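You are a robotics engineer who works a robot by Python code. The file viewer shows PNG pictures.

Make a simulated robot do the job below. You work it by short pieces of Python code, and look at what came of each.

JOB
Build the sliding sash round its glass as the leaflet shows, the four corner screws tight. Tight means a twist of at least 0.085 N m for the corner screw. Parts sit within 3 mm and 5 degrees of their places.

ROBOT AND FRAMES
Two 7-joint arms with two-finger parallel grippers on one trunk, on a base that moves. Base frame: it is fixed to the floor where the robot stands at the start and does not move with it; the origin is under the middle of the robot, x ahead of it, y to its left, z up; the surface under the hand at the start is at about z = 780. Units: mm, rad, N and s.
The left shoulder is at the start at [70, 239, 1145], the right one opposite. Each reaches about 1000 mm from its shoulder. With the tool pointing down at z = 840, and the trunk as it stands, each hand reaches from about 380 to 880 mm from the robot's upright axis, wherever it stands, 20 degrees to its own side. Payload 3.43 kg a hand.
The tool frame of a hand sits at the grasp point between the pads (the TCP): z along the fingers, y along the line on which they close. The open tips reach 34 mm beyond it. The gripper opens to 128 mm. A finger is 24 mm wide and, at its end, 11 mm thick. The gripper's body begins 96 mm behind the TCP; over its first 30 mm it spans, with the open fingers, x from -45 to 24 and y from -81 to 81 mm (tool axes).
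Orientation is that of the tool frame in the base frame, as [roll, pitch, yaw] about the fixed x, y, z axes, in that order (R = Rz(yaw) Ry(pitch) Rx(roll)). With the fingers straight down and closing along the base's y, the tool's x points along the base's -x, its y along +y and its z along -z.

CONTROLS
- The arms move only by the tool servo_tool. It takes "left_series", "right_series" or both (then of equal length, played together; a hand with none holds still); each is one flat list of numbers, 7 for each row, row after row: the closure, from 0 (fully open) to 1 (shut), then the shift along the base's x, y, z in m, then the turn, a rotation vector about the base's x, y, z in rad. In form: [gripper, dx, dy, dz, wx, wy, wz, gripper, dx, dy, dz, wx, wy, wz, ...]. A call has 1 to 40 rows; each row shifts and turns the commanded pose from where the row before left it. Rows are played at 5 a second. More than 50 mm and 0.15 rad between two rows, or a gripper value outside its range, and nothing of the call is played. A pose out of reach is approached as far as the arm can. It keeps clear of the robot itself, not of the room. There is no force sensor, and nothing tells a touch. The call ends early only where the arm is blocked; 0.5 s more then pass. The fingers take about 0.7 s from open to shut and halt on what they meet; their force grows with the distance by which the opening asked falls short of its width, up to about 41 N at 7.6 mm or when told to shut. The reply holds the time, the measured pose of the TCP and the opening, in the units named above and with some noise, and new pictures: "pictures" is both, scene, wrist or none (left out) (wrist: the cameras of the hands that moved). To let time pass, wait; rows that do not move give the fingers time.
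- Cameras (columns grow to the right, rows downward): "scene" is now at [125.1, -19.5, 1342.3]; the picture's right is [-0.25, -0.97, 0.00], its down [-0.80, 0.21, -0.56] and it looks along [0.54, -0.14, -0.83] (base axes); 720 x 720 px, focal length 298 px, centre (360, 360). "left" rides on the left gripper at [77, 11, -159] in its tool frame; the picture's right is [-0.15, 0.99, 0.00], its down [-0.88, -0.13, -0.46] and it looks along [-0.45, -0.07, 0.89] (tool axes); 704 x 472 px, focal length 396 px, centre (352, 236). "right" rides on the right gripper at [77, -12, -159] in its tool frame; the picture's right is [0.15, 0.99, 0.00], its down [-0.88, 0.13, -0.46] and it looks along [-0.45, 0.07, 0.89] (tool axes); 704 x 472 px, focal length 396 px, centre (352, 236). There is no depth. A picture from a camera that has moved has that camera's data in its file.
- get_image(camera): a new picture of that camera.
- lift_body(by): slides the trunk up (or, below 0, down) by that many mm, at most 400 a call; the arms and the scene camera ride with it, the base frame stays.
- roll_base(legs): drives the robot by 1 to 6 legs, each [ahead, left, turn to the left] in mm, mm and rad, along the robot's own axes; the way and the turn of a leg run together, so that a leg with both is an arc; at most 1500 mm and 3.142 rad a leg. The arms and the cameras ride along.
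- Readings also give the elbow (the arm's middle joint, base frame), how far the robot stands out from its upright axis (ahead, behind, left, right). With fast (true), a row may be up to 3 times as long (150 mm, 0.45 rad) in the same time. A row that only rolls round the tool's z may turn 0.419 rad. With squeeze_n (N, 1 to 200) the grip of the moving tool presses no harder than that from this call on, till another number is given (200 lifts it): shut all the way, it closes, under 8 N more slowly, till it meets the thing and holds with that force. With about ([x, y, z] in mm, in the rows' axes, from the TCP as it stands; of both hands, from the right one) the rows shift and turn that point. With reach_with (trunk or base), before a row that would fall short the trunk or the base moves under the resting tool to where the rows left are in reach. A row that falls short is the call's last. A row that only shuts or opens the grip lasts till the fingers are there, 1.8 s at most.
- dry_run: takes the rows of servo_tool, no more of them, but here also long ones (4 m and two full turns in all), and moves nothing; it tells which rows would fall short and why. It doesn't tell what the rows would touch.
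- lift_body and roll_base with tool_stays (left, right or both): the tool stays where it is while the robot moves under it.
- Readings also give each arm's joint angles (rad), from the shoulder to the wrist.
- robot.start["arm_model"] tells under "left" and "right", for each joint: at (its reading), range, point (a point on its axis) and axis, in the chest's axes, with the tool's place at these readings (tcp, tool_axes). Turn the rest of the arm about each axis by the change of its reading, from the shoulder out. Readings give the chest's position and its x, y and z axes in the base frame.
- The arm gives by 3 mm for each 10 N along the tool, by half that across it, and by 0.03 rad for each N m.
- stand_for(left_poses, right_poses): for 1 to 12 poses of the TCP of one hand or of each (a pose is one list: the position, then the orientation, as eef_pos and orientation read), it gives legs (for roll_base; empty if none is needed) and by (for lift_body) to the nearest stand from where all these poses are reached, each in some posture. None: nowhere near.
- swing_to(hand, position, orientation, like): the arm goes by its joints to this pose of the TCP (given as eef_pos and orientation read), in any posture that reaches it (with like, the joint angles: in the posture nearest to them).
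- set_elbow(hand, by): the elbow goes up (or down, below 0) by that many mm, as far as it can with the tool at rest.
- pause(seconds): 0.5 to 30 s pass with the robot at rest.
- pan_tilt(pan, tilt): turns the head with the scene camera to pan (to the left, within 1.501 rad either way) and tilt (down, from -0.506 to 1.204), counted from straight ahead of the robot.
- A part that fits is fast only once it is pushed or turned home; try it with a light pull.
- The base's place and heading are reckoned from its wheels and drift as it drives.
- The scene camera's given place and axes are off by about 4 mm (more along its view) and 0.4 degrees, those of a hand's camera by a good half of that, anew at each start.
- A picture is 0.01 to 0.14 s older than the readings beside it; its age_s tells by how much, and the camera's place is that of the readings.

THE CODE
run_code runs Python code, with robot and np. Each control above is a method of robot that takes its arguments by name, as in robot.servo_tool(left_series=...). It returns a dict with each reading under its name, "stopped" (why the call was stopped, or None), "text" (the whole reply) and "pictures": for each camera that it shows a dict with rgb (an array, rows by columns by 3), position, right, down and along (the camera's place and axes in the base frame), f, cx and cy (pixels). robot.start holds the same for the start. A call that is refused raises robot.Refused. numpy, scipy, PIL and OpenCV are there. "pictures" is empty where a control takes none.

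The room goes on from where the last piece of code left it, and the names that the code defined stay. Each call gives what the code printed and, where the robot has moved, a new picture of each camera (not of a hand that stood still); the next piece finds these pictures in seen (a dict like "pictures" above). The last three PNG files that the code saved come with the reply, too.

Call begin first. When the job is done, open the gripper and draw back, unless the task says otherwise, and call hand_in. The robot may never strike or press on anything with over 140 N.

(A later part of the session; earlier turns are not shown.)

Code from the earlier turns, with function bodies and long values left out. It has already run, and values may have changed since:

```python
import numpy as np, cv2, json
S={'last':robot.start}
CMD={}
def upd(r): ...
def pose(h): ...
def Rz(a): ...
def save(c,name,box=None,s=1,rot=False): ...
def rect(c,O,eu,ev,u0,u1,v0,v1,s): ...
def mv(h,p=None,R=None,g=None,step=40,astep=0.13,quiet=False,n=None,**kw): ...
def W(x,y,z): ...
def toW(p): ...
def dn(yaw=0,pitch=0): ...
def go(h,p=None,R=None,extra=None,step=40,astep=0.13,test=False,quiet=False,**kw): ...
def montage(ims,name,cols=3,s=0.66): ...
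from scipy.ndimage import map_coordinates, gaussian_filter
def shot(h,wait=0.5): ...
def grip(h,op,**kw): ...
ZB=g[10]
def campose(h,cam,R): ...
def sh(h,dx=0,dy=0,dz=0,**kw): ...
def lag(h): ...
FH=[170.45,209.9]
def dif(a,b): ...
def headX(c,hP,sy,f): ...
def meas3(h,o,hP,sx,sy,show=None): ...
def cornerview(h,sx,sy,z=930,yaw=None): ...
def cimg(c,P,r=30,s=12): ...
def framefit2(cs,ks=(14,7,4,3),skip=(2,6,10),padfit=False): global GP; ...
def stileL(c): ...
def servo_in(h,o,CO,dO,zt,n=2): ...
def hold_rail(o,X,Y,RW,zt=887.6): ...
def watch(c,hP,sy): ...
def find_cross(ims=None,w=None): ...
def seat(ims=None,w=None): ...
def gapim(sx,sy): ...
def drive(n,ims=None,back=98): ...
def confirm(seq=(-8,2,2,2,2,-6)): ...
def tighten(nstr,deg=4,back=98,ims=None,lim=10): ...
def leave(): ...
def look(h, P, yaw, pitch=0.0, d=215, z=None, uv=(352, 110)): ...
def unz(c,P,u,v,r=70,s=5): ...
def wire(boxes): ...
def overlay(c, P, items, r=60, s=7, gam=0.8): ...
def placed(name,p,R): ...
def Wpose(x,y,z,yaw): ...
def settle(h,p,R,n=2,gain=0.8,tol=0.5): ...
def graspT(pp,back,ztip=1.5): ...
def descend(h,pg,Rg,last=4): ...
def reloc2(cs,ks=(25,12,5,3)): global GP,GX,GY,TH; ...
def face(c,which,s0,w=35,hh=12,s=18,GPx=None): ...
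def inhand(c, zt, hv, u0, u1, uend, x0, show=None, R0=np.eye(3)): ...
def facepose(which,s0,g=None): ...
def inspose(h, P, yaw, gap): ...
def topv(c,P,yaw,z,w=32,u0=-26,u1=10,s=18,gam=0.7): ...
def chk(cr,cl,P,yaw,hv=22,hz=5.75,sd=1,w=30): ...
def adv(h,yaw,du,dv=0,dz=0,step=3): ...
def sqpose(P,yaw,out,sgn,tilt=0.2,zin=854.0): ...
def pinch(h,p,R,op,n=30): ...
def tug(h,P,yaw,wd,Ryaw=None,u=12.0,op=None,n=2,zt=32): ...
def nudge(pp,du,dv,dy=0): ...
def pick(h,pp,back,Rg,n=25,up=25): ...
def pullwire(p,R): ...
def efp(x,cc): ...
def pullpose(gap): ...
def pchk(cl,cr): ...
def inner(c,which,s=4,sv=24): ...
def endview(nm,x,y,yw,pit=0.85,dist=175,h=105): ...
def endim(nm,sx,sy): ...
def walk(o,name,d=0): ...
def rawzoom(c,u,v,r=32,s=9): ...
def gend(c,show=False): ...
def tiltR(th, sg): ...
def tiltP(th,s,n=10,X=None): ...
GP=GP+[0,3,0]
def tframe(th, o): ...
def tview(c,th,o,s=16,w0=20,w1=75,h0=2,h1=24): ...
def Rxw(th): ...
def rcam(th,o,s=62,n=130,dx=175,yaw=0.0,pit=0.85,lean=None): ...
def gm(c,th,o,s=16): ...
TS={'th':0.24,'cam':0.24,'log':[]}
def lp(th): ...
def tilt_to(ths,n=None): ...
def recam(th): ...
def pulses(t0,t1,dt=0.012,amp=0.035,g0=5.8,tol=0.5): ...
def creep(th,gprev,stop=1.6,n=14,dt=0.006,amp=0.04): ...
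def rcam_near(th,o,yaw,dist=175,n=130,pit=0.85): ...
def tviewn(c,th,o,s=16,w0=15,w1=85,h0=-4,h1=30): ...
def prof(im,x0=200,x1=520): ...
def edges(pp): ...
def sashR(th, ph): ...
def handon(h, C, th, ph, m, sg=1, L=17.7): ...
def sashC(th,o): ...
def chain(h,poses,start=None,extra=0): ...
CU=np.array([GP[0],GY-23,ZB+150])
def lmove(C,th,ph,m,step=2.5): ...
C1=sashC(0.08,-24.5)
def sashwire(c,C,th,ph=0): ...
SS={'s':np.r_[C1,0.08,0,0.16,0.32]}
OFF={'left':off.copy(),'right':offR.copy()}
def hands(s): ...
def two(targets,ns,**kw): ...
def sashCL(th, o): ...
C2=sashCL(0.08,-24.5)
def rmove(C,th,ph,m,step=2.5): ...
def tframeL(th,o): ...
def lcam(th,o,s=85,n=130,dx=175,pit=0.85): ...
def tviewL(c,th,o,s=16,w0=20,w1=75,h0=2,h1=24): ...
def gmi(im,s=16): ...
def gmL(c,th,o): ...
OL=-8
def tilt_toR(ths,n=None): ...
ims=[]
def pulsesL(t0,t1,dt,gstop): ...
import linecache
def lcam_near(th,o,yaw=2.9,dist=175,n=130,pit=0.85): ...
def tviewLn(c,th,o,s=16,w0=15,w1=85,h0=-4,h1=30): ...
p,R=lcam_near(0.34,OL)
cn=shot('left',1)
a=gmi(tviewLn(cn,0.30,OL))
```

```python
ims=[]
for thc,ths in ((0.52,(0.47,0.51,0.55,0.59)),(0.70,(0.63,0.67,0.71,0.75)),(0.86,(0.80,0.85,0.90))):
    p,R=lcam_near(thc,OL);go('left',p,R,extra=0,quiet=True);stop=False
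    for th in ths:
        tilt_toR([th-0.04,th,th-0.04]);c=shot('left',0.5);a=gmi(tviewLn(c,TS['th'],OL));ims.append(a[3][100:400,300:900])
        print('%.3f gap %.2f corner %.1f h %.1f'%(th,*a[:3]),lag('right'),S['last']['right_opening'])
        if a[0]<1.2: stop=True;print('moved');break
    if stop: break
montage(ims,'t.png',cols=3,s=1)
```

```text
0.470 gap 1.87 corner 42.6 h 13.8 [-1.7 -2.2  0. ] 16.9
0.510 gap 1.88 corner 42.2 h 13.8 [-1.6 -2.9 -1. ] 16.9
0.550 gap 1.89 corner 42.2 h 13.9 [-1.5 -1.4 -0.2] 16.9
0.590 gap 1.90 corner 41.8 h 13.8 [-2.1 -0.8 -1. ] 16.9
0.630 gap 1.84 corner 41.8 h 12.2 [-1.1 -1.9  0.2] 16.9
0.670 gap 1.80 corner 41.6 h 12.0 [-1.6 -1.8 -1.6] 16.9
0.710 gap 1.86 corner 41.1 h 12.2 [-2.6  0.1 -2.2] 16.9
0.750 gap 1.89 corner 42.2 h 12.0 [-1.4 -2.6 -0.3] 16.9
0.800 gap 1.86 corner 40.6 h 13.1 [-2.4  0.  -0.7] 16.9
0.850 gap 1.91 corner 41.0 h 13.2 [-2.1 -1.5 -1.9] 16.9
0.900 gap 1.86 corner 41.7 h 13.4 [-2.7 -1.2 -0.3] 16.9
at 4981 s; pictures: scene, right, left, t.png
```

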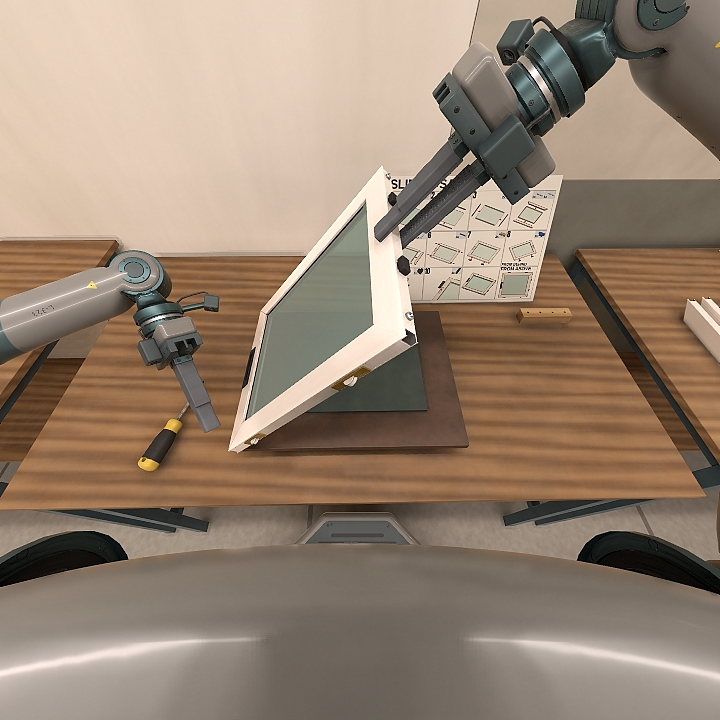

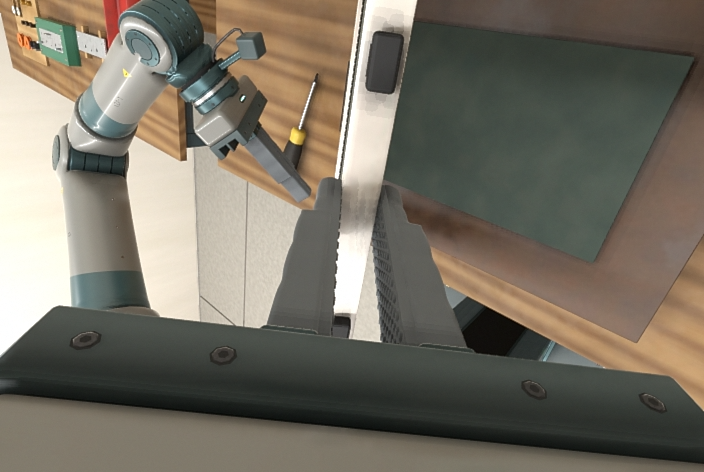

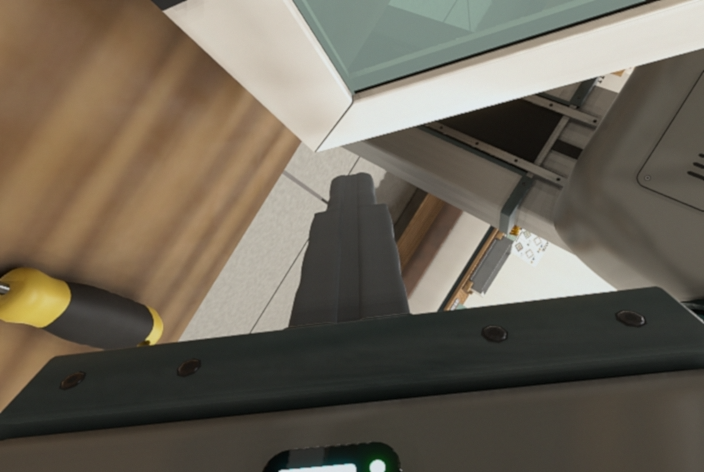

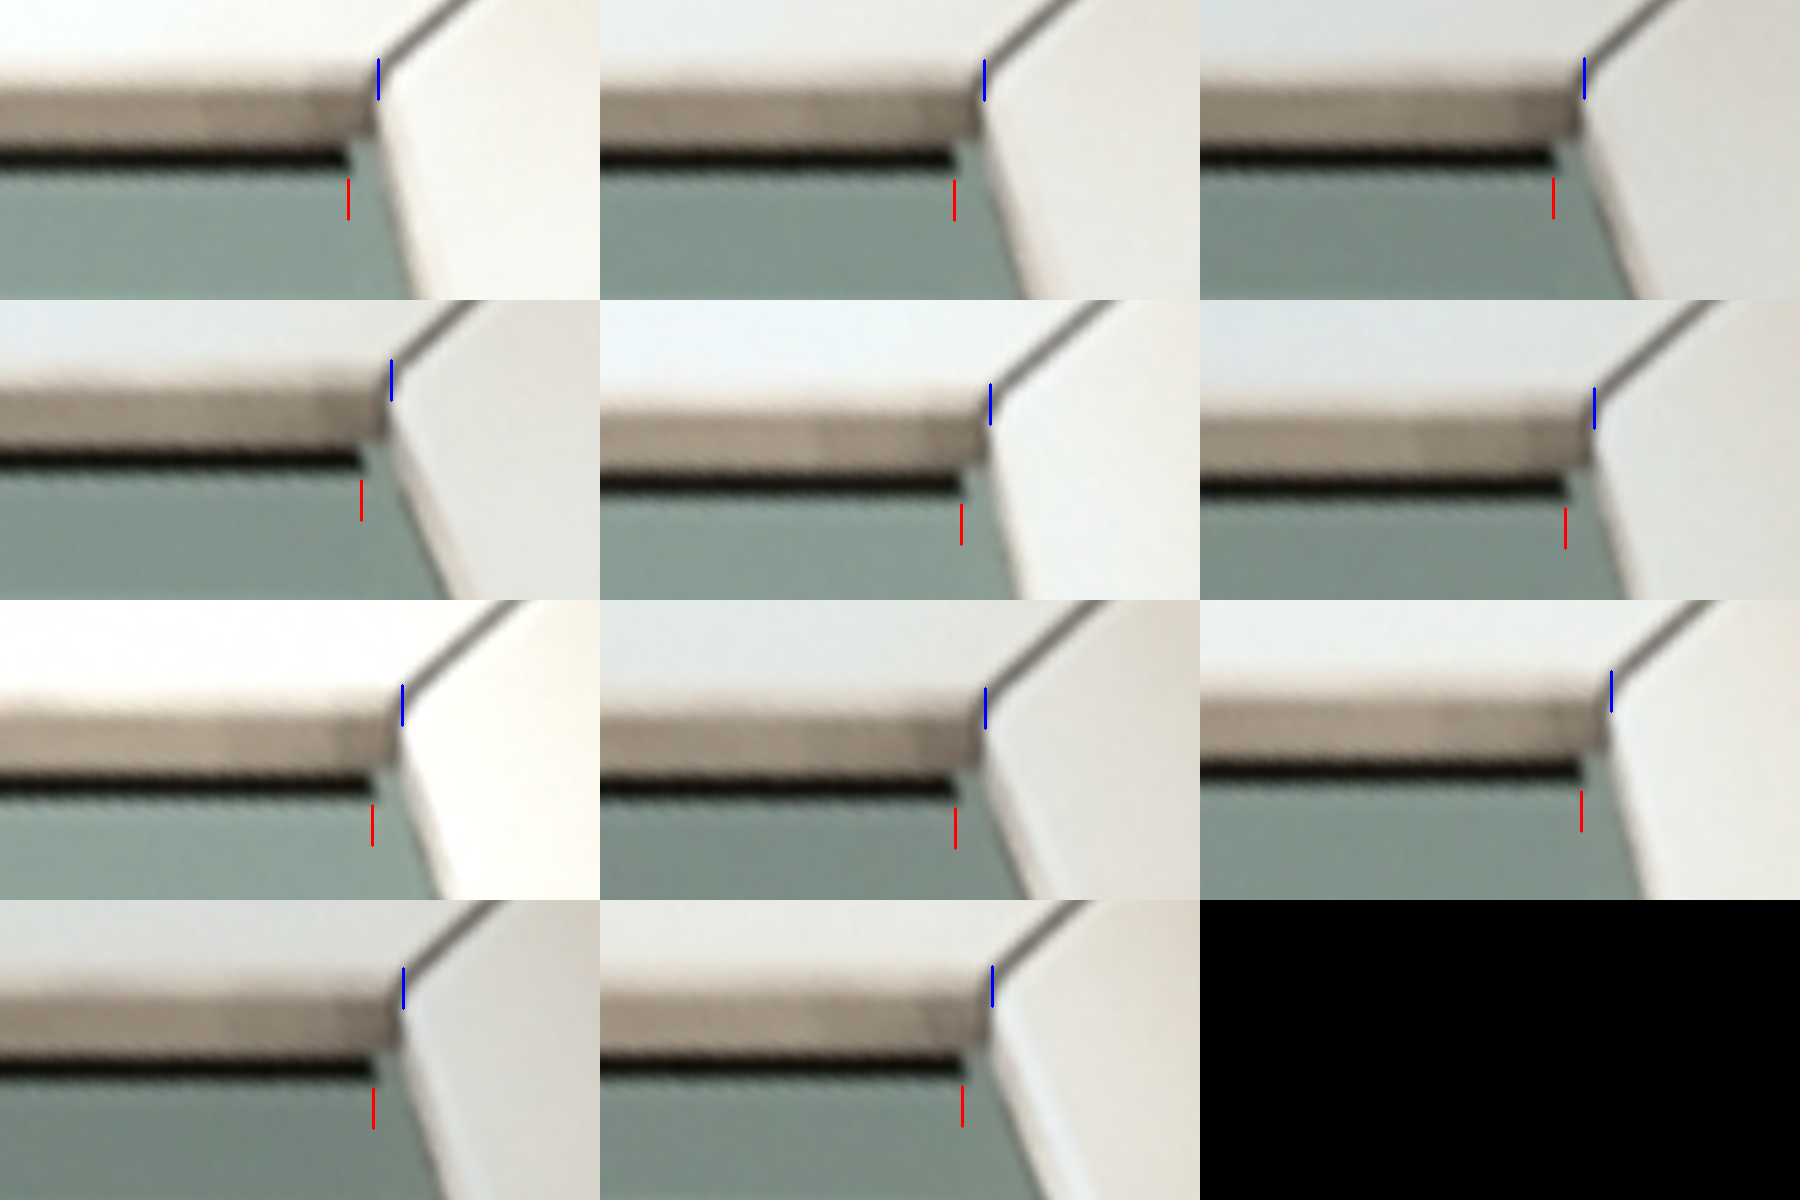

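```python
tilt_toR([0.80,0.74,0.68,0.62,0.56,0.50,0.44,0.38,0.32,0.24],n=2)
p,R=lcam_near(0.45,OL);go('left',p+W(60,40,70),R,extra=0,quiet=True)
pl,Rl=handon('left',C2,-0.08,0,0.32)
print(S['last']['left_joint angles'])
for e in (0,1,-1): print(e,chain('left',[(W(440,300,1000),Rl),(pl+W(0,45,14),Rl),(pl,Rl),handon('left',CU,0,0,0),handon('left',CU,0,0.7,0),handon('left',CU,0,-0.7,0)],extra=e)[:160])
rmove(sashCL(0.24,-24.5),-0.24,0,0,step=2)
print(grip('right',0,squeeze_n=22))
for th in (0.20,0.16,0.12,0.08): rmove(sashCL(th,-24.5),-th,0,0.24-th,step=4)
```

```text
[1.398, 0.909, -1.396, 1.911, -0.85, 1.906, 0.747]
0 every row is in reach
1 left hand would fall short: row 16, 17, 18, 19, 20, 21, 22, 23, 24, 25, 26, 27, 28, 29, 30, 31, 32, 33, 34, 35, 36, 37, 38, 39 (row 16: joint 6, 7 at its end (1
-1 left hand would fall short: row 12, 13, 14, 15, 16, 17, 18, 19, 20, 21, 22, 23, 24, 25, 26, 27, 28, 29, 30, 31, 32, 33, 34, 35, 36, 37 (row 12: joint 3, 7 at it
right W [ 438.8 -203.7  947.8] err [-1.  -1.3  0.7] [-0.009  0.004  0.005] q [ 0.65  1.14 -0.91  2.01 -0.69  0.86  0.17] t 4989.7
17.6
right W [ 439.1 -206.7  933. ] err [-0.7 -0.9  1. ] [0.009 0.001 0.003] q [ 0.61  1.13 -0.9   1.98 -0.67  0.87  0.11] t 4991.7
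right W [ 438.8 -209.8  917.4] err [-1.  -1.2  0.6] [0.005 0.001 0.001] q [ 0.59  1.13 -0.9   1.96 -0.67  0.88  0.08] t 4992.8
right W [ 438.2 -213.8  902.4] err [-1.6 -3.1  0.9] [0.    0.001 0.001] q [ 0.57  1.12 -0.91  1.93 -0.68  0.88  0.05] t 4994.1
right W [ 436.7 -213.8  885.7] err [-3.1 -1.7 -0.5] [-0.002  0.002  0.   ] q [ 0.55  1.1  -0.91  1.91 -0.68  0.89  0.02] t 4995.5
at 4996 s; pictures: scene, right, left
```

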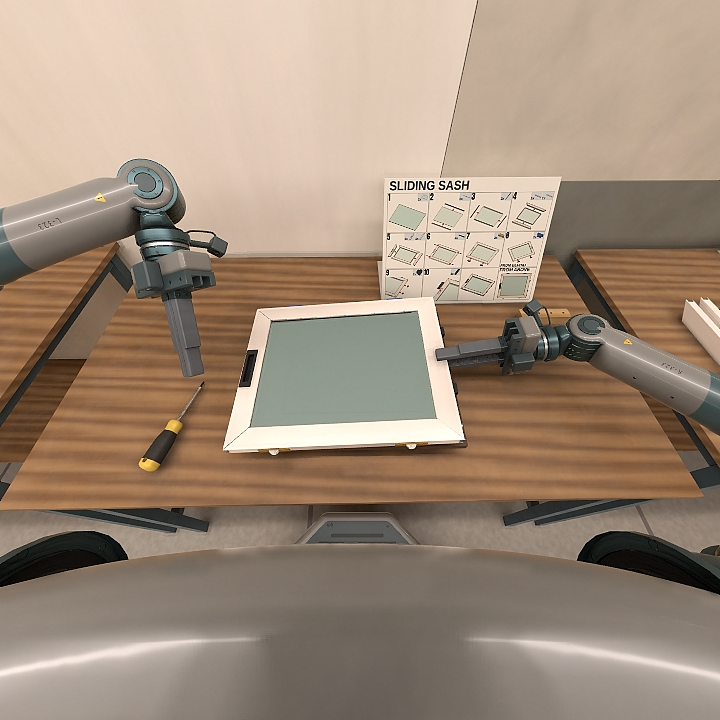

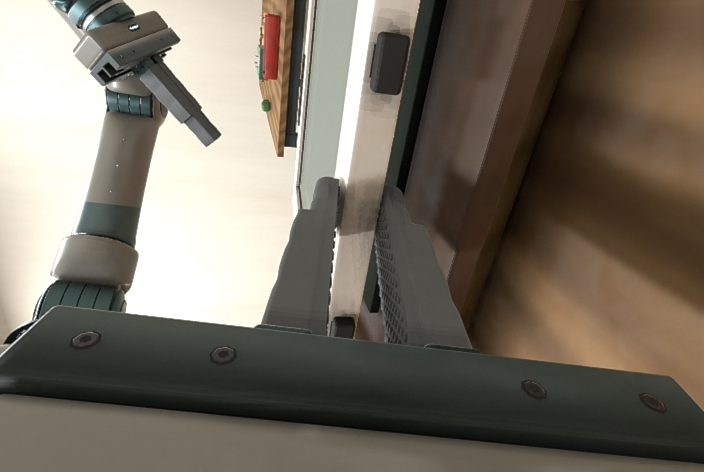

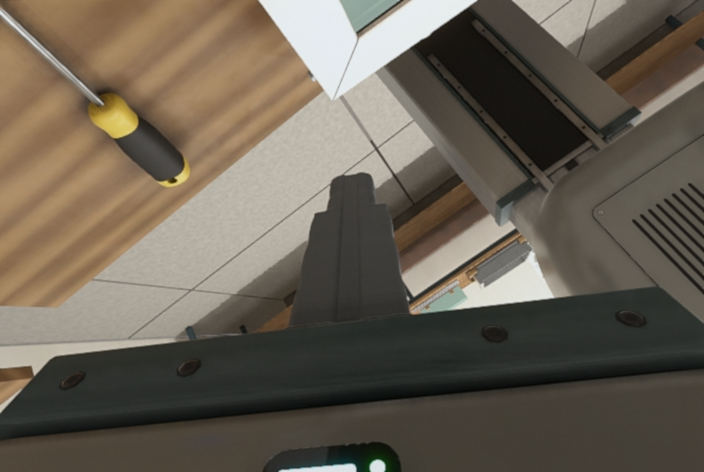

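```python
SP={'C':C2.copy(),'th':-0.08}
def sideframe(which,t=0):
    Q=sashR(SP['th'],0);a={'far':0,'left':np.pi/2,'near':np.pi,'right':-np.pi/2}[which]
    n=Q@Rz(a)@[1,0,0];tt=Q@Rz(a)@[0,-1,0];up=Q[:,2];d=(FH[0] if which in('far','near') else FH[1])-40
    return SP['C']+d*n+t*tt,n,tt,up,a
def elevpose(h,which,e,t=0,d=200):
    O,n,tt,up,a=sideframe(which,t);C=O+13*up-d*np.cos(e)*n+d*np.sin(e)*up
    return campose(h,W(*C),Rxw(SP['th'])@dn(a,1.42-e))
def bandof(c,which,t=0,L=50,s=24):
    O,n,tt,up,a=sideframe(which,t)
    im=rect(c,W(*O),W(*tt),W(*up),-L,L,0,26,s)[:, ::6];g=(im.astype(float).mean(2)/255)**2.2;out=[]
    gs=gaussian_filter(g,(1.5,6))
    for x in range(10,g.shape[1]-10,20):
        col=gs[:,x];r=col.argmin();blk=col[r]
        if r<110 or r>len(col)-110: continue
        face=np.median(col[r-75:r-50]);gl=np.median(col[r+60:r+100])
        i=r
        while col[i]<(face+blk)/2 and i>0:i-=1
        u=i+((face+blk)/2-col[i])/(col[i+1]-col[i])
        i=r
        while col[i]<(gl+blk)/2 and i<len(col)-1:i+=1
        l=i-((gl+blk)/2-col[i])/(col[i-1]-col[i]);out.append((l-u)/s)
    d=toW(c['position'])-O-13*up;te=(d@up)/(-d@n)
    return np.median(out),np.std(out),te,cv2.resize(im,(480,312))
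BV={}
def elev(h,which,e,t=0,**kw):
    p,R=elevpose(h,which,e,t);go(h,p+W(0,0,35),R,quiet=True,**kw);go(h,p,R,extra=0,quiet=True)
    cs=[shot(h,0.5) for i in range(2)];BV[which,e]=cs;b=[bandof(c,which,t) for c in cs]
    print(which,e,[np.round(x[:3],3) for x in b]);sh(h,0,0,35,quiet=True);return b[0][3]
for w in ('near','far'):
    for e in (0.72,0.3):
        p,R=elevpose('left',w,e);print(w,e,toW(p).round(0));go('left',p+W(0,0,35),R,test=True)
```

```text
near 0.72 [296.  26. 923.]
ok extra 0
near 0.3 [320.  26. 923.]
ok extra 0
far 0.72 [580.   4. 925.]
ok extra 0
far 0.3 [556.   4. 924.]
ok extra 0
at 4996 s; pictures: scene
```

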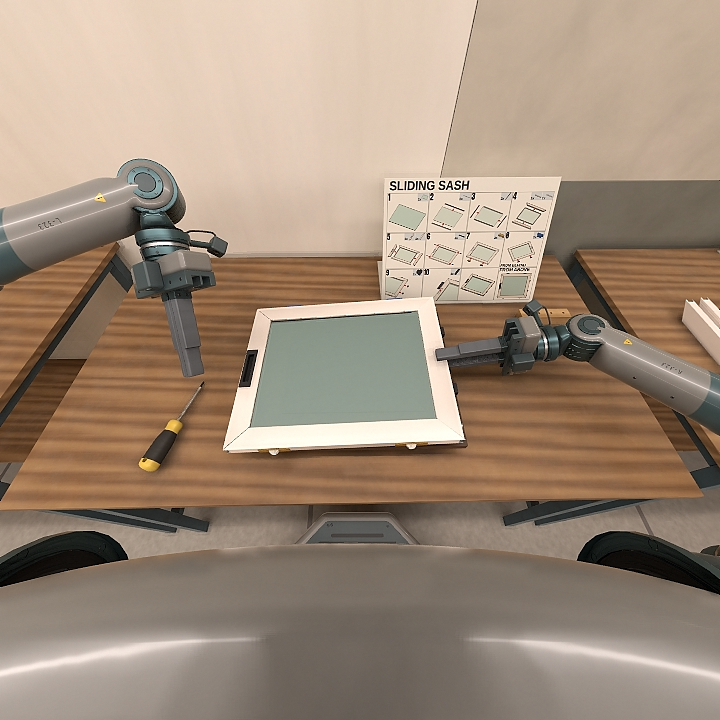

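```python
ims=[elev('left','near',0.72),elev('left','near',0.3)]
p,R=elevpose('left','near',0.72);go('left',p+W(0,0,50),R,extra=0,quiet=True)
ims+=[elev('left','far',0.72),elev('left','far',0.3)]
montage(ims,'t.png',cols=4,s=1)
```

```text
near 0.72 [array([2.311, 0.015, 0.897]), array([2.317, 0.015, 0.897])]
near 0.3 [array([2.58 , 0.011, 0.318]), array([2.59 , 0.013, 0.318])]
far 0.72 [array([3.169, 0.032, 0.888]), array([3.158, 0.03 , 0.885])]
far 0.3 [array([2.941, 0.012, 0.325]), array([2.934, 0.011, 0.326])]
at 5018 s; pictures: scene, left, t.png
```

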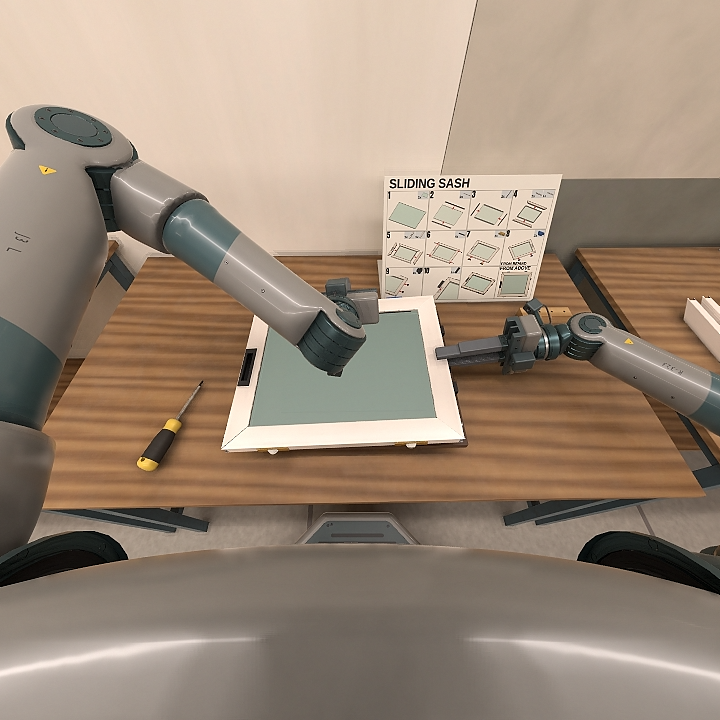

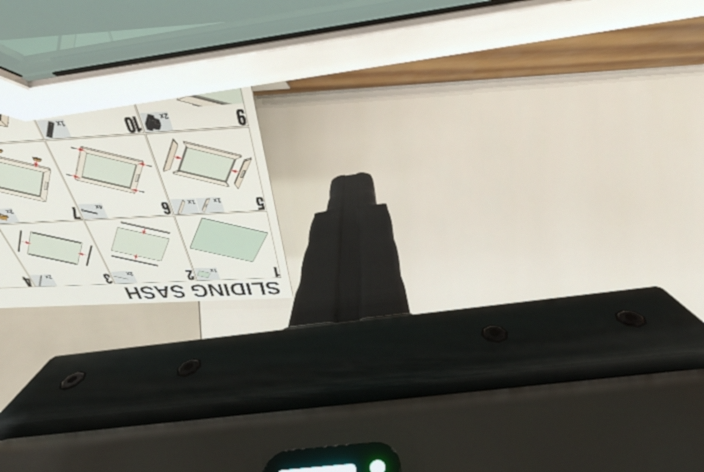

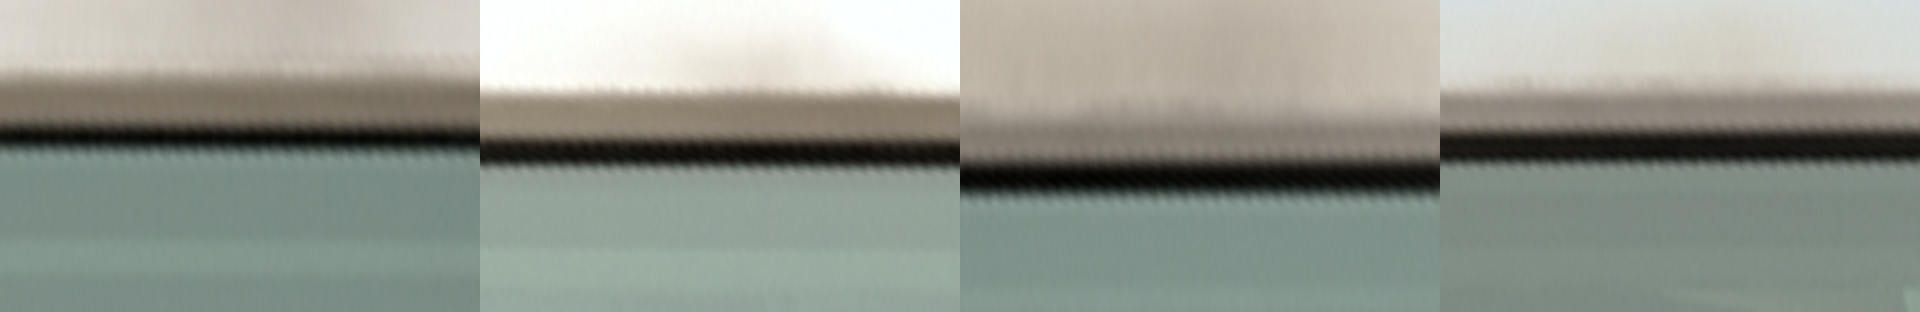

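```python
c=shot('left')
O,n,tt,up,a=sideframe('far')
im=rect(c,W(*O),W(*tt),W(*up),110,190,0,26,14);save(im,'t.png')
print(toW(c['position']))
```

```text
[376.1481  13.7478 964.4477]
at 5018 s; pictures: scene, t.png
```

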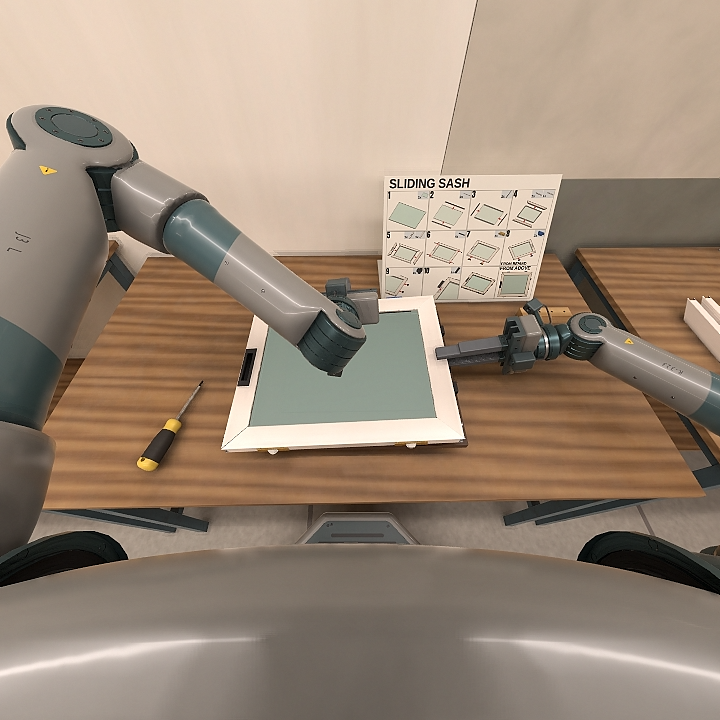

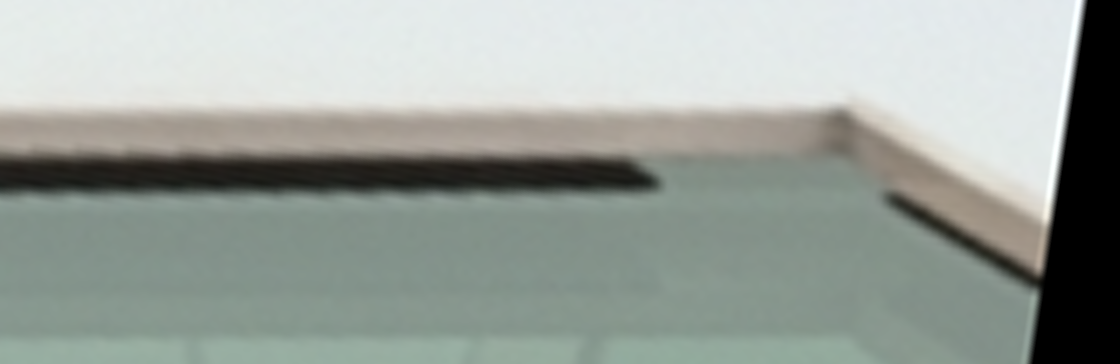

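```python
p,R=elevpose('left','far',0.72);go('left',p+W(-40,60,70),R,extra=0,quiet=True)
for e in (0,1,-1):
    t=chain('left',[(W(440,300,1000),Rl),(pl+W(0,45,14),Rl),(pl,Rl),handon('left',CU,0,0,0),handon('left',CU,0,0.7,0),handon('left',CU+[0,0,70],0,-1.3,0)],extra=e);print(e,t[:160])
    if 'every row' in t: break
assert 'every row' in t
go('left',W(440,300,1000),Rl,extra=e);grip('left',44,squeeze_n=200)
go('left',pl+W(0,50,70),Rl,extra=0,quiet=True);go('left',pl+W(0,45,14),Rl,extra=0,step=15)
save(sashwire(shot('left'),C2,-0.08),'t.png')
```

```text
0 left hand would fall short: row 6, 7, 8, 9, 10, 11, 12, 13, 14, 15, 16, 17, 18, 19, 20, 21, 22, 23, 24, 25 (row 6: joint 3, 7 at its end (1 is at the shoulder);
1 left hand would fall short: row 6, 7, 8, 9, 10, 11, 12, 13, 14, 15, 18, 19, 20, 21, 22, 23, 24, 25, 26, 27, 28, 29, 30, 31, 32, 33, 34 (row 6: joint 3, 7 at its
-1 every row is in reach
left W [ 440.   300.4 1003.9] err [-0.   0.4  3.9] [-0.002  0.007  0.002] q [ 1.27  1.44 -1.57  1.87 -0.25  1.07 -0.18] t 5026.4
left W [437.1 276.  873. ] err [-0.9 -1.   4.5] [-0.001  0.006  0.001] q [ 1.11  1.31 -1.7   1.76 -0.18  0.98 -0.49] t 5029.1
at 5030 s; pictures: scene, left, t.png
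```

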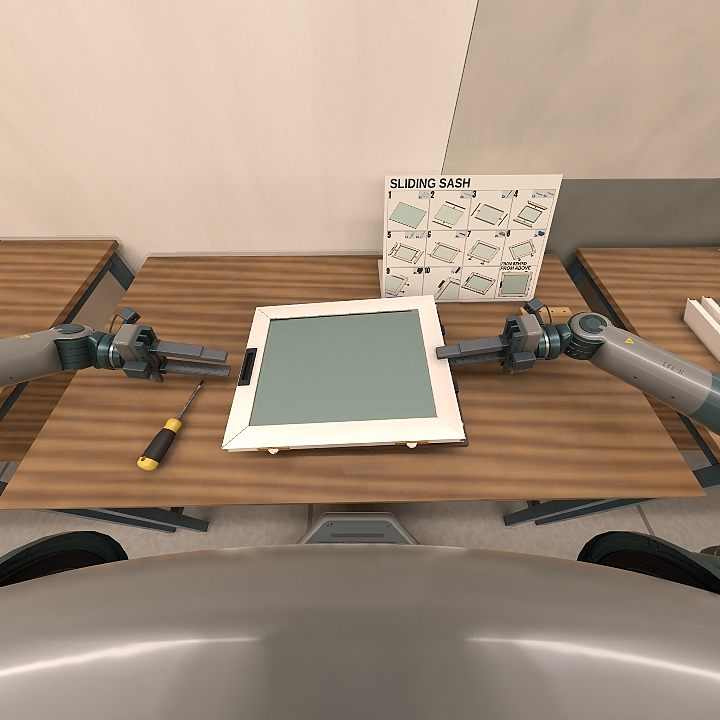

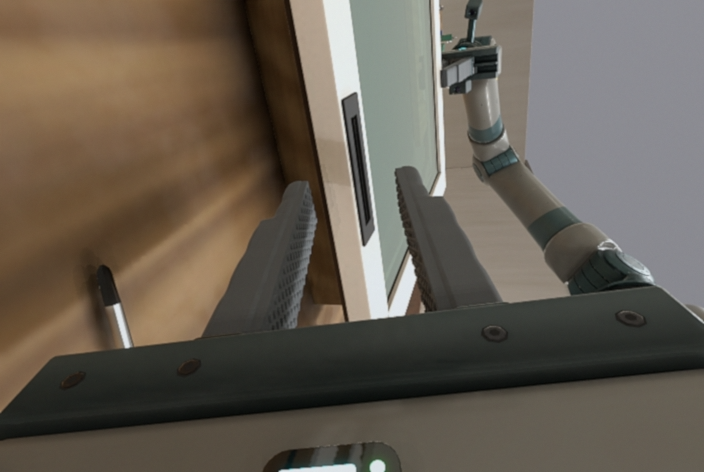

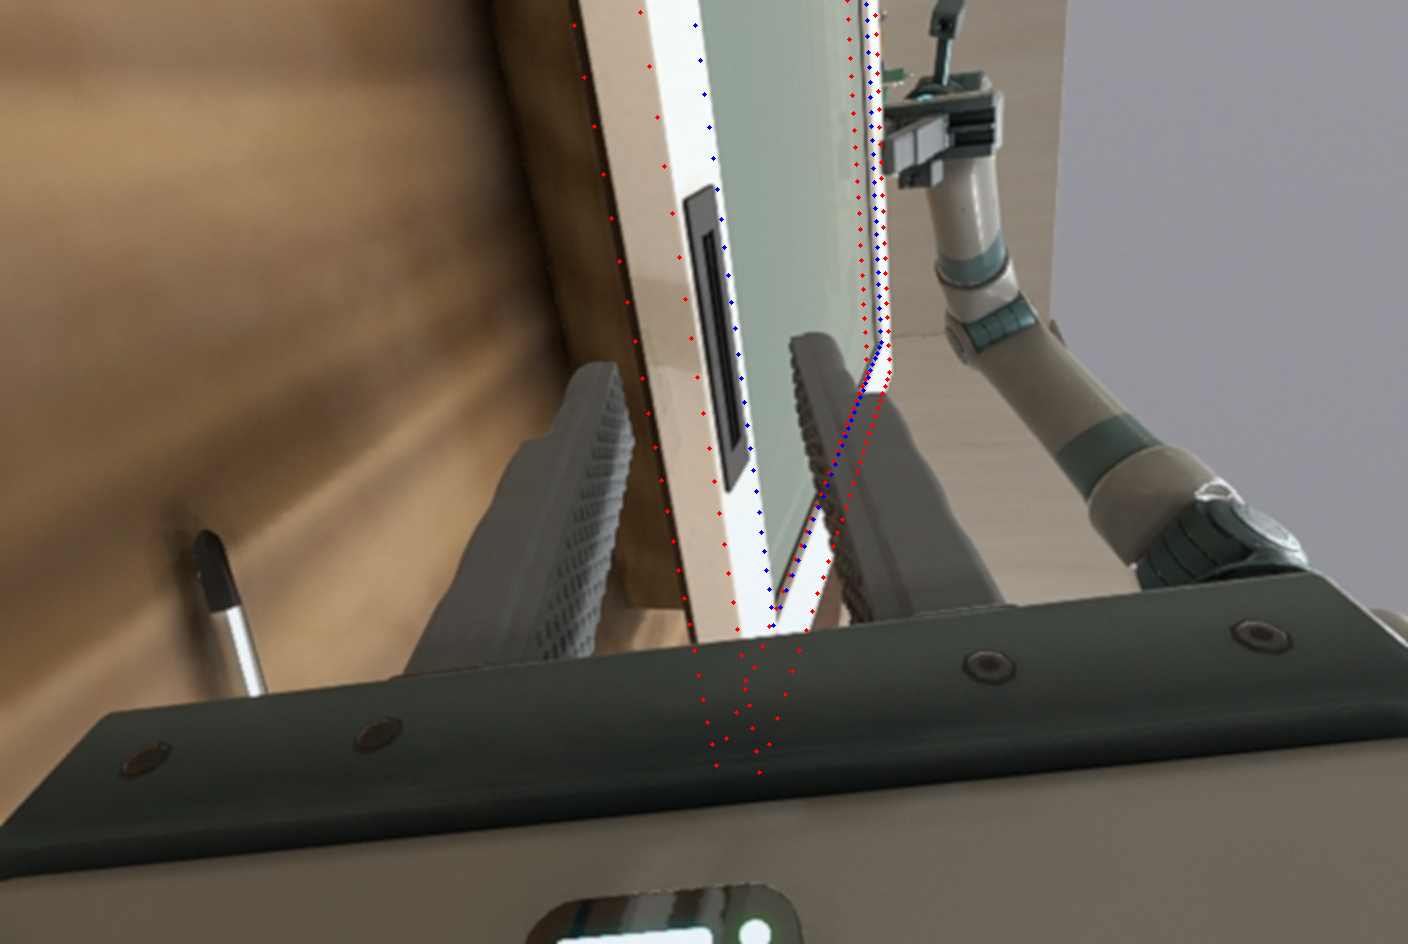

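```python
go('left',pl+W(0,22,5.5-4),Rl,extra=0,step=8,quiet=True);settle('left',pl+W(0,22,5.0),Rl)
mv('left',CMD['left'][0]+W(0,-22,-5.5),step=5,quiet=True);settle('left',pl+W(0,0,-0.5),Rl,n=1)
print(grip('left',0,squeeze_n=20));upd(robot.pause(seconds=0.8))
print(S['last']['left_opening'],toW(pose('left')[0]-pl),lag('left'),lag('right'))
OFF['left']=CMD['left'][0]-pl;print(toW(OFF['left']))
SS['s']=np.r_[C2,-0.08,0,0.32,0.16]
two([[GP[0],C2[1],ZB+26,-0.04,0,0.24,0.16],[GP[0],C2[1],ZB+45,0.0,0,0.12,0.12],[GP[0],C1[1],ZB+45,0.0,0,0.12,0.12]],[8,8,12])
two([[GP[0],C1[1],ZB+26,0.04,0,0.16,0.24],[GP[0],C1[1],C1[2]+2,0.075,0,0.16,0.315]],[8,8])
two([[GP[0],C1[1],C1[2]-1.0,0.08,0,0.16,0.32]],[4])
save(sashwire(shot('right'),C1,0.08),'t.png')
```

```text
left W [437.5 253.3 859.4] err [-0.4 -0.8 -0.1] [-0.002  0.001  0.   ]
left W [436.6 232.4 853. ] err [-1.3  0.3 -1. ] [-0.002  0.001  0.   ]
25.8
25.8 [0.536  0.9266 0.1297] [-0.1 -0.2  3.6] [-1.7 -2.1  0.6]
[ 0.6407  1.1011 -3.4312]
open 20.2 19.4 lag [-0.6 -0.   2.8] [-1.  -2.1  0.7] rot [0.002 0.002 0.001] [-0.008  0.001  0.002]
open 20.6 22.8 lag [0.7 1.2 1.8] [-1.6 -1.6  0.5] rot [ 0.003  0.008 -0.001] [ 0.005  0.01  -0.004]
open 20.6 22.8 lag [-0.7  1.4  1. ] [-1.9 -2.9  0.2] rot [-0.002  0.001  0.   ] [ 0.003  0.001 -0.002]
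at 5053 s; pictures: scene, right, left, t.png
```

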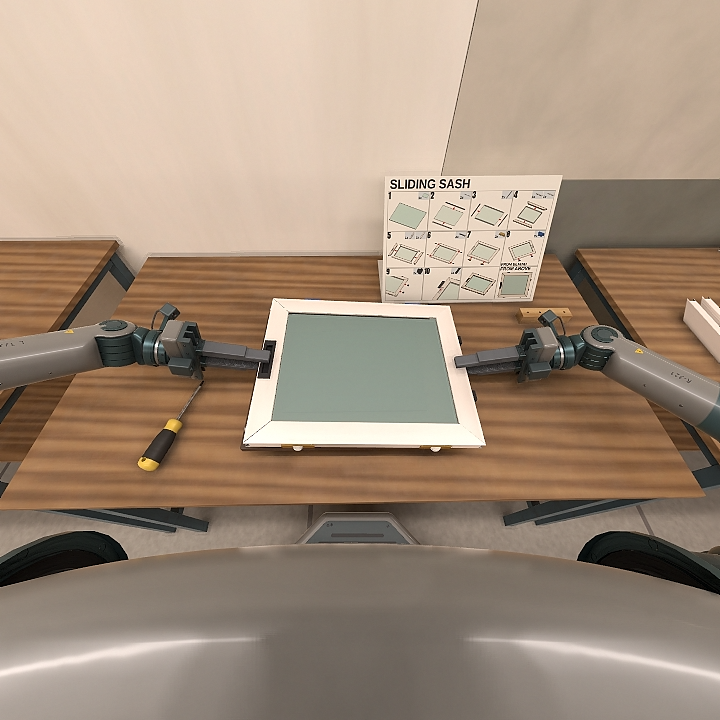

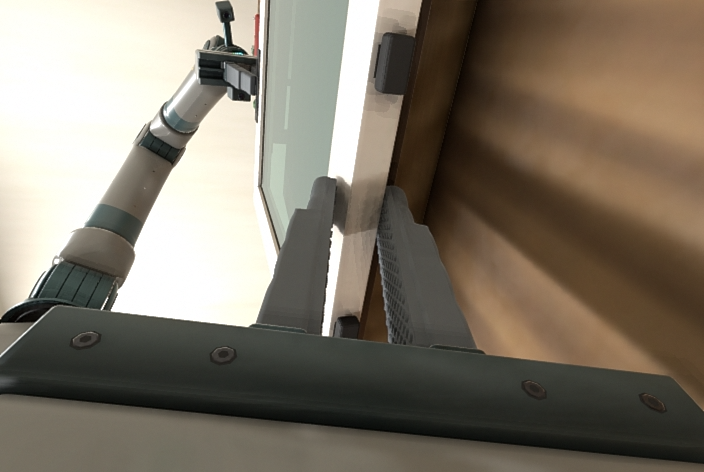

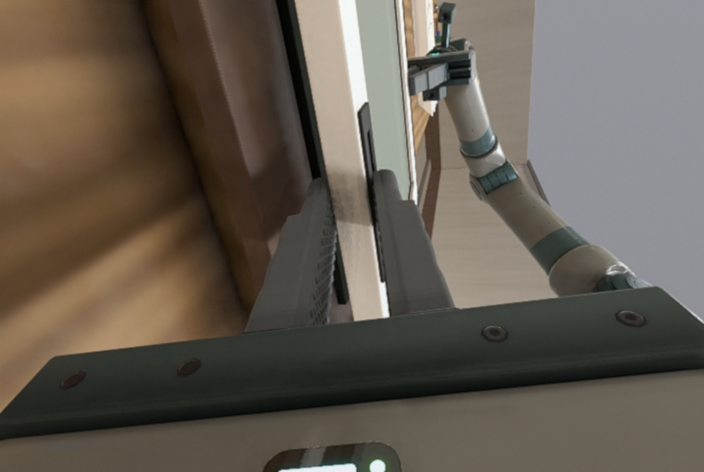

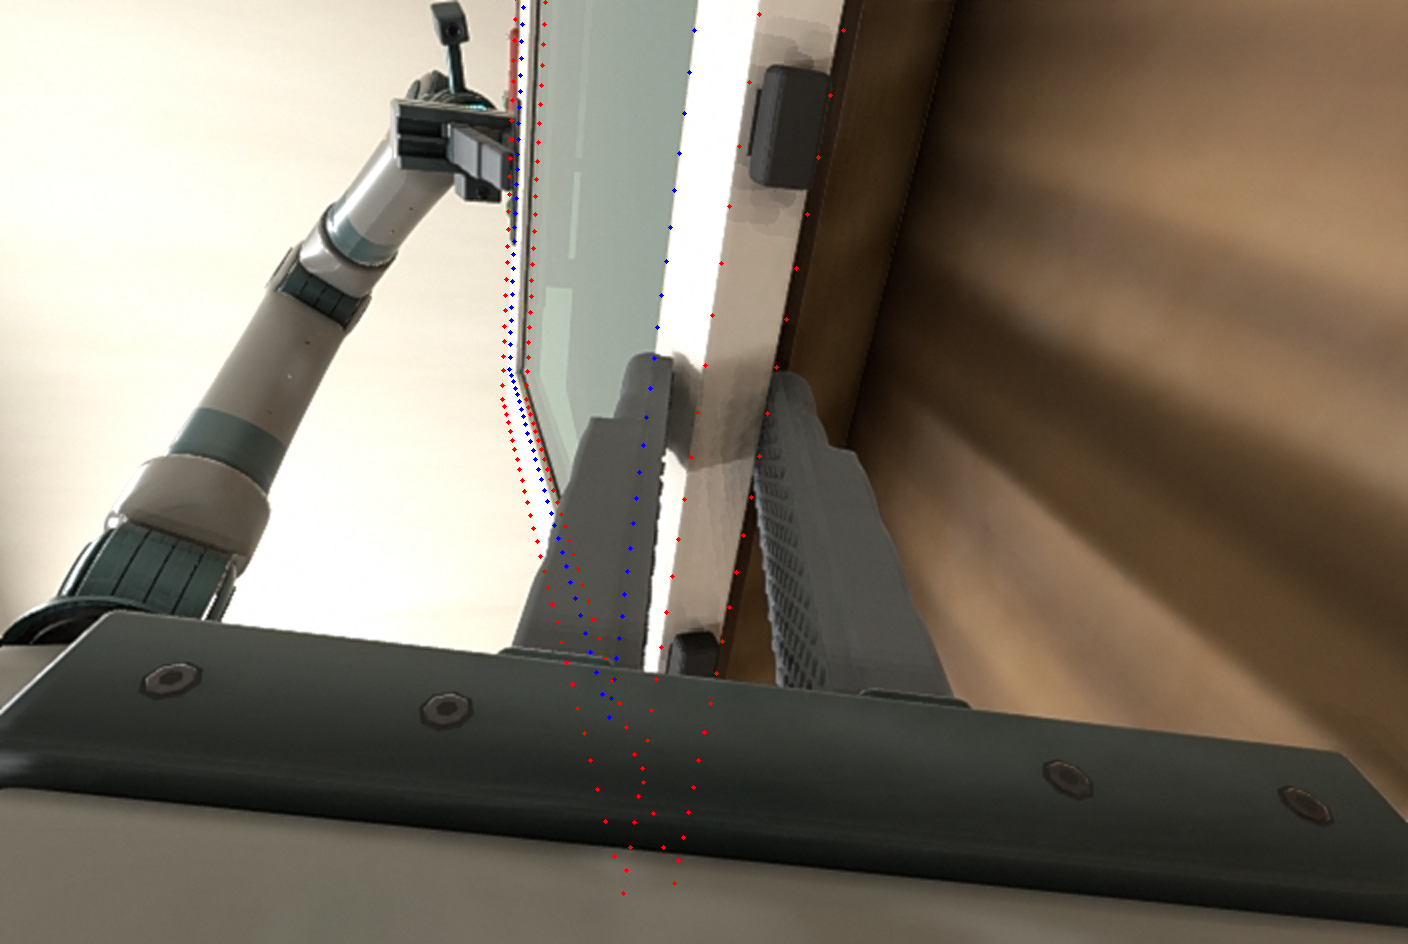

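```python
def release(h):
    s=1 if h=='left' else -1
    grip(h,27);grip(h,44);sh(h,0,22*s,8,step=6,quiet=True);sh(h,0,25*s,20,step=10,quiet=True);sh(h,0,10*s,110,quiet=True);grip(h,0,squeeze_n=200)
release('right')
off=OFF['left']+W(0,0,1.5);OFF['left']=off
for th in (0.12,0.16,0.20,0.24): lmove(sashC(th,-24.5),th,0,0.24-th,step=4)
print(grip('left',0,squeeze_n=200))
OV=-10
lmove(sashC(0.24,OV),0.24,0,0,step=2)
def lp(th): return handon('left',sashC(th,OV),th,0,0)[0]+off
tilt_to([0.32],n=4)
p,R=rcam(0.36,OV,s=85);go('right',p+W(0,-20,70),R);go('right',p,R,extra=0);TS['cam']=0.34
def gm(c,th,o):
    im=tview(c,th,o,s=16,w0=15,w1=85,h0=-4,h1=30);s=16
    g=im.astype(float).mean(2);gs=gaussian_filter(g,3)
    r0=gs[:,40:200].mean(1).argmin();r1=r0-25+gs[r0-25:r0+26,250:380].mean(1).argmin()
    row=gaussian_filter(g[r1-5:r1+6].mean(0),4);d=np.diff(row)
    i=300+np.argmax(row[300:]>row[:300].mean()+50);i=i-12+d[i-12:i+13].argmax()
    w=np.maximum(d[i-12:i+13]-0.5*d[i],0);e=(i+w@np.arange(-12,13)/w.sum())/s
    row2=g[r1-55:r1-33].mean(0);d=np.diff(gaussian_filter(row2,4));j=600+d[600:900].argmax()
    w=np.maximum(d[j-12:j+13]-0.5*d[j],0);k=(j+w@np.arange(-12,13)/w.sum())/s
    im=im.copy();cv2.line(im,(int(e*s),r1+20),(int(e*s),r1+60),(255,0,0),2);cv2.line(im,(int(k*s),r1-100),(int(k*s),r1-60),(0,0,255),2)
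    cv2.putText(im,'%.2f'%(k-e),(10,40),0,1.2,(255,0,0),2)
    return k-e,85-k,30-r1/s,im
cs=[shot('right',0.5) for i in range(2)];a=gm(cs[1],0.32,OV);print(np.round(a[:3],2));save(a[3],'t.png')
print(np.round(edges(np.mean([prof(tview(c,0.32,OV,s=16,w0=15,w1=85,h0=-4,h1=30),120,440) for c in cs],0)),2))
```

```text
left W [438.1 185.6 902.3] err [-0.4 -0.8  2.7] [ 0.003 -0.001 -0.001] q [ 1.17  1.23 -1.7   1.96 -0.24  0.73 -0.35] t 5062.6
left W [437.7 183.9 916.6] err [-0.8 -0.3  1.8] [ 0.004  0.001 -0.001] q [ 1.19  1.25 -1.7   1.98 -0.25  0.72 -0.31] t 5063.7
left W [438.3 181.9 932.2] err [-0.3  0.4  2.2] [ 0.004  0.001 -0.001] q [ 1.22  1.25 -1.69  2.01 -0.27  0.71 -0.27] t 5065.1
left W [438.  177.8 946.8] err [-0.5 -0.3  1.7] [ 0.005 -0.    -0.001] q [ 1.3   1.26 -1.74  2.04 -0.26  0.7  -0.24] t 5066.5
19.7
left W [437.8 190.1 950.8] err [-0.7 -2.1  2.3] [ 0.004  0.    -0.005] q [ 1.3   1.28 -1.73  2.02 -0.26  0.74 -0.24] t 5069.1
extra 0 right hand would fall short: row 18, 19, 20, 21, 22, 23 (row 18: joint 6, 7 at its end (1 is at the shoulder); short by 7.0 mm and 0.122 rad; another posture of the arm reaches the last pose; with reach_with the robot looks for a place from which the rows are in reach)
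right W [ 563.7 -191.5 1018.9] err [-0.8 -4.2  0.6] [ 0.003  0.002 -0.   ] q [ 1.17  0.86 -1.1   2.4  -2.44  1.44 -1.6 ] t 5077.0
right W [ 564.1 -171.   949.2] err [-0.4 -3.7  0.9] [ 0.004  0.002 -0.001] q [ 1.04  0.81 -1.18  2.37 -2.65  1.4  -1.57] t 5077.9
[14.26 37.19 13.25]
[  2.36   5.92   8.36 162.25  16.43 141.88]
at 5079 s; pictures: scene, right, left, t.png
```

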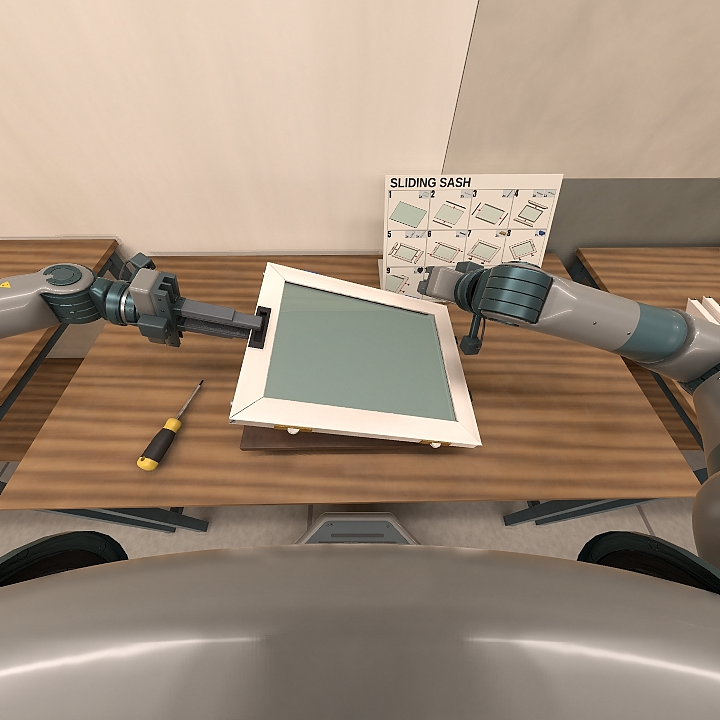

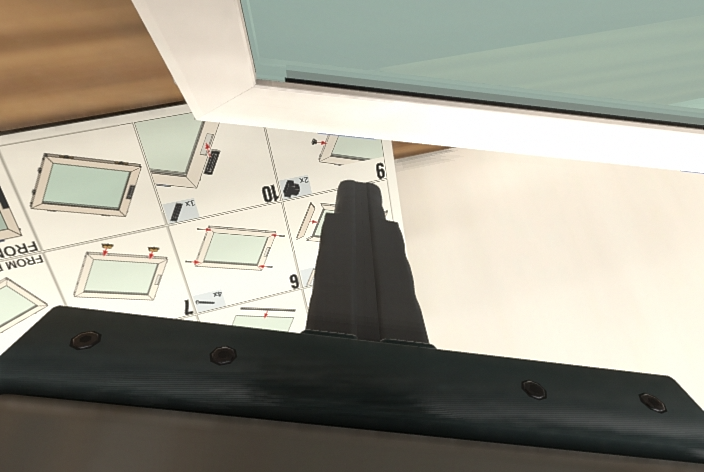

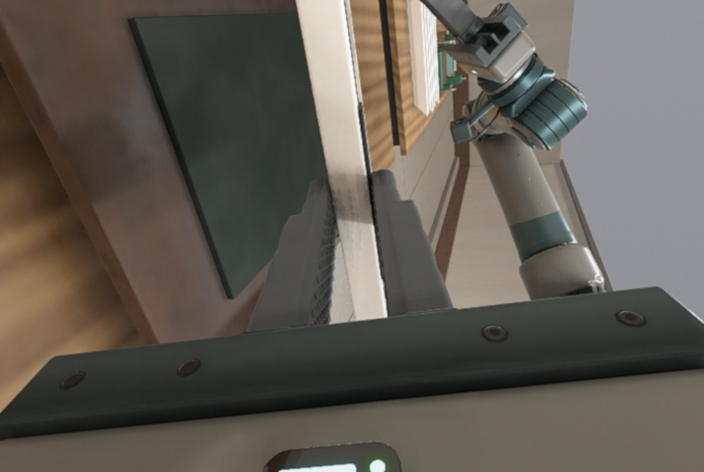

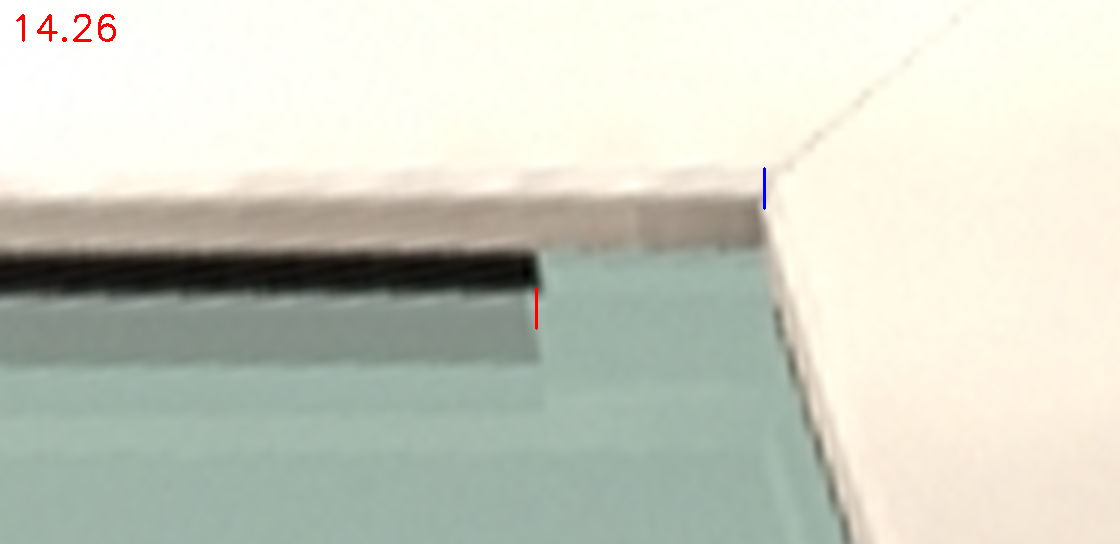

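```python
tilt_to([0.24],n=4)
SP={'C':sashC(0.24,OV-2.5),'th':0.24}
sh('right',0,-10,50,quiet=True)
ims=[elev('right','far',0.59,t=60),elev('right','far',0.3,t=60)]
p,R=elevpose('right','far',0.59,60);go('right',p+W(0,0,50),R,extra=0,quiet=True)
for w,t in (('left',-55),('right',0)):
    for e in (0.59,0.3):
        p,R=elevpose('right',w,e,t);print(w,e,toW(p).round(0));go('right',p+W(0,0,35),R,test=True)
```

```text
far 0.59 [array([2.827, 0.015, 0.685]), array([2.83 , 0.017, 0.684])]
far 0.3 [array([2.839, 0.048, 0.328]), array([2.833, 0.047, 0.328])]
left 0.59 [369. 122. 999.]
ok extra 0
left 0.3 [369. 105. 994.]
ok extra 0
right 0.59 [ 452. -216.  917.]
ok extra 0
right 0.3 [ 452. -199.  919.]
ok extra 0
at 5095 s; pictures: scene, right, left
```

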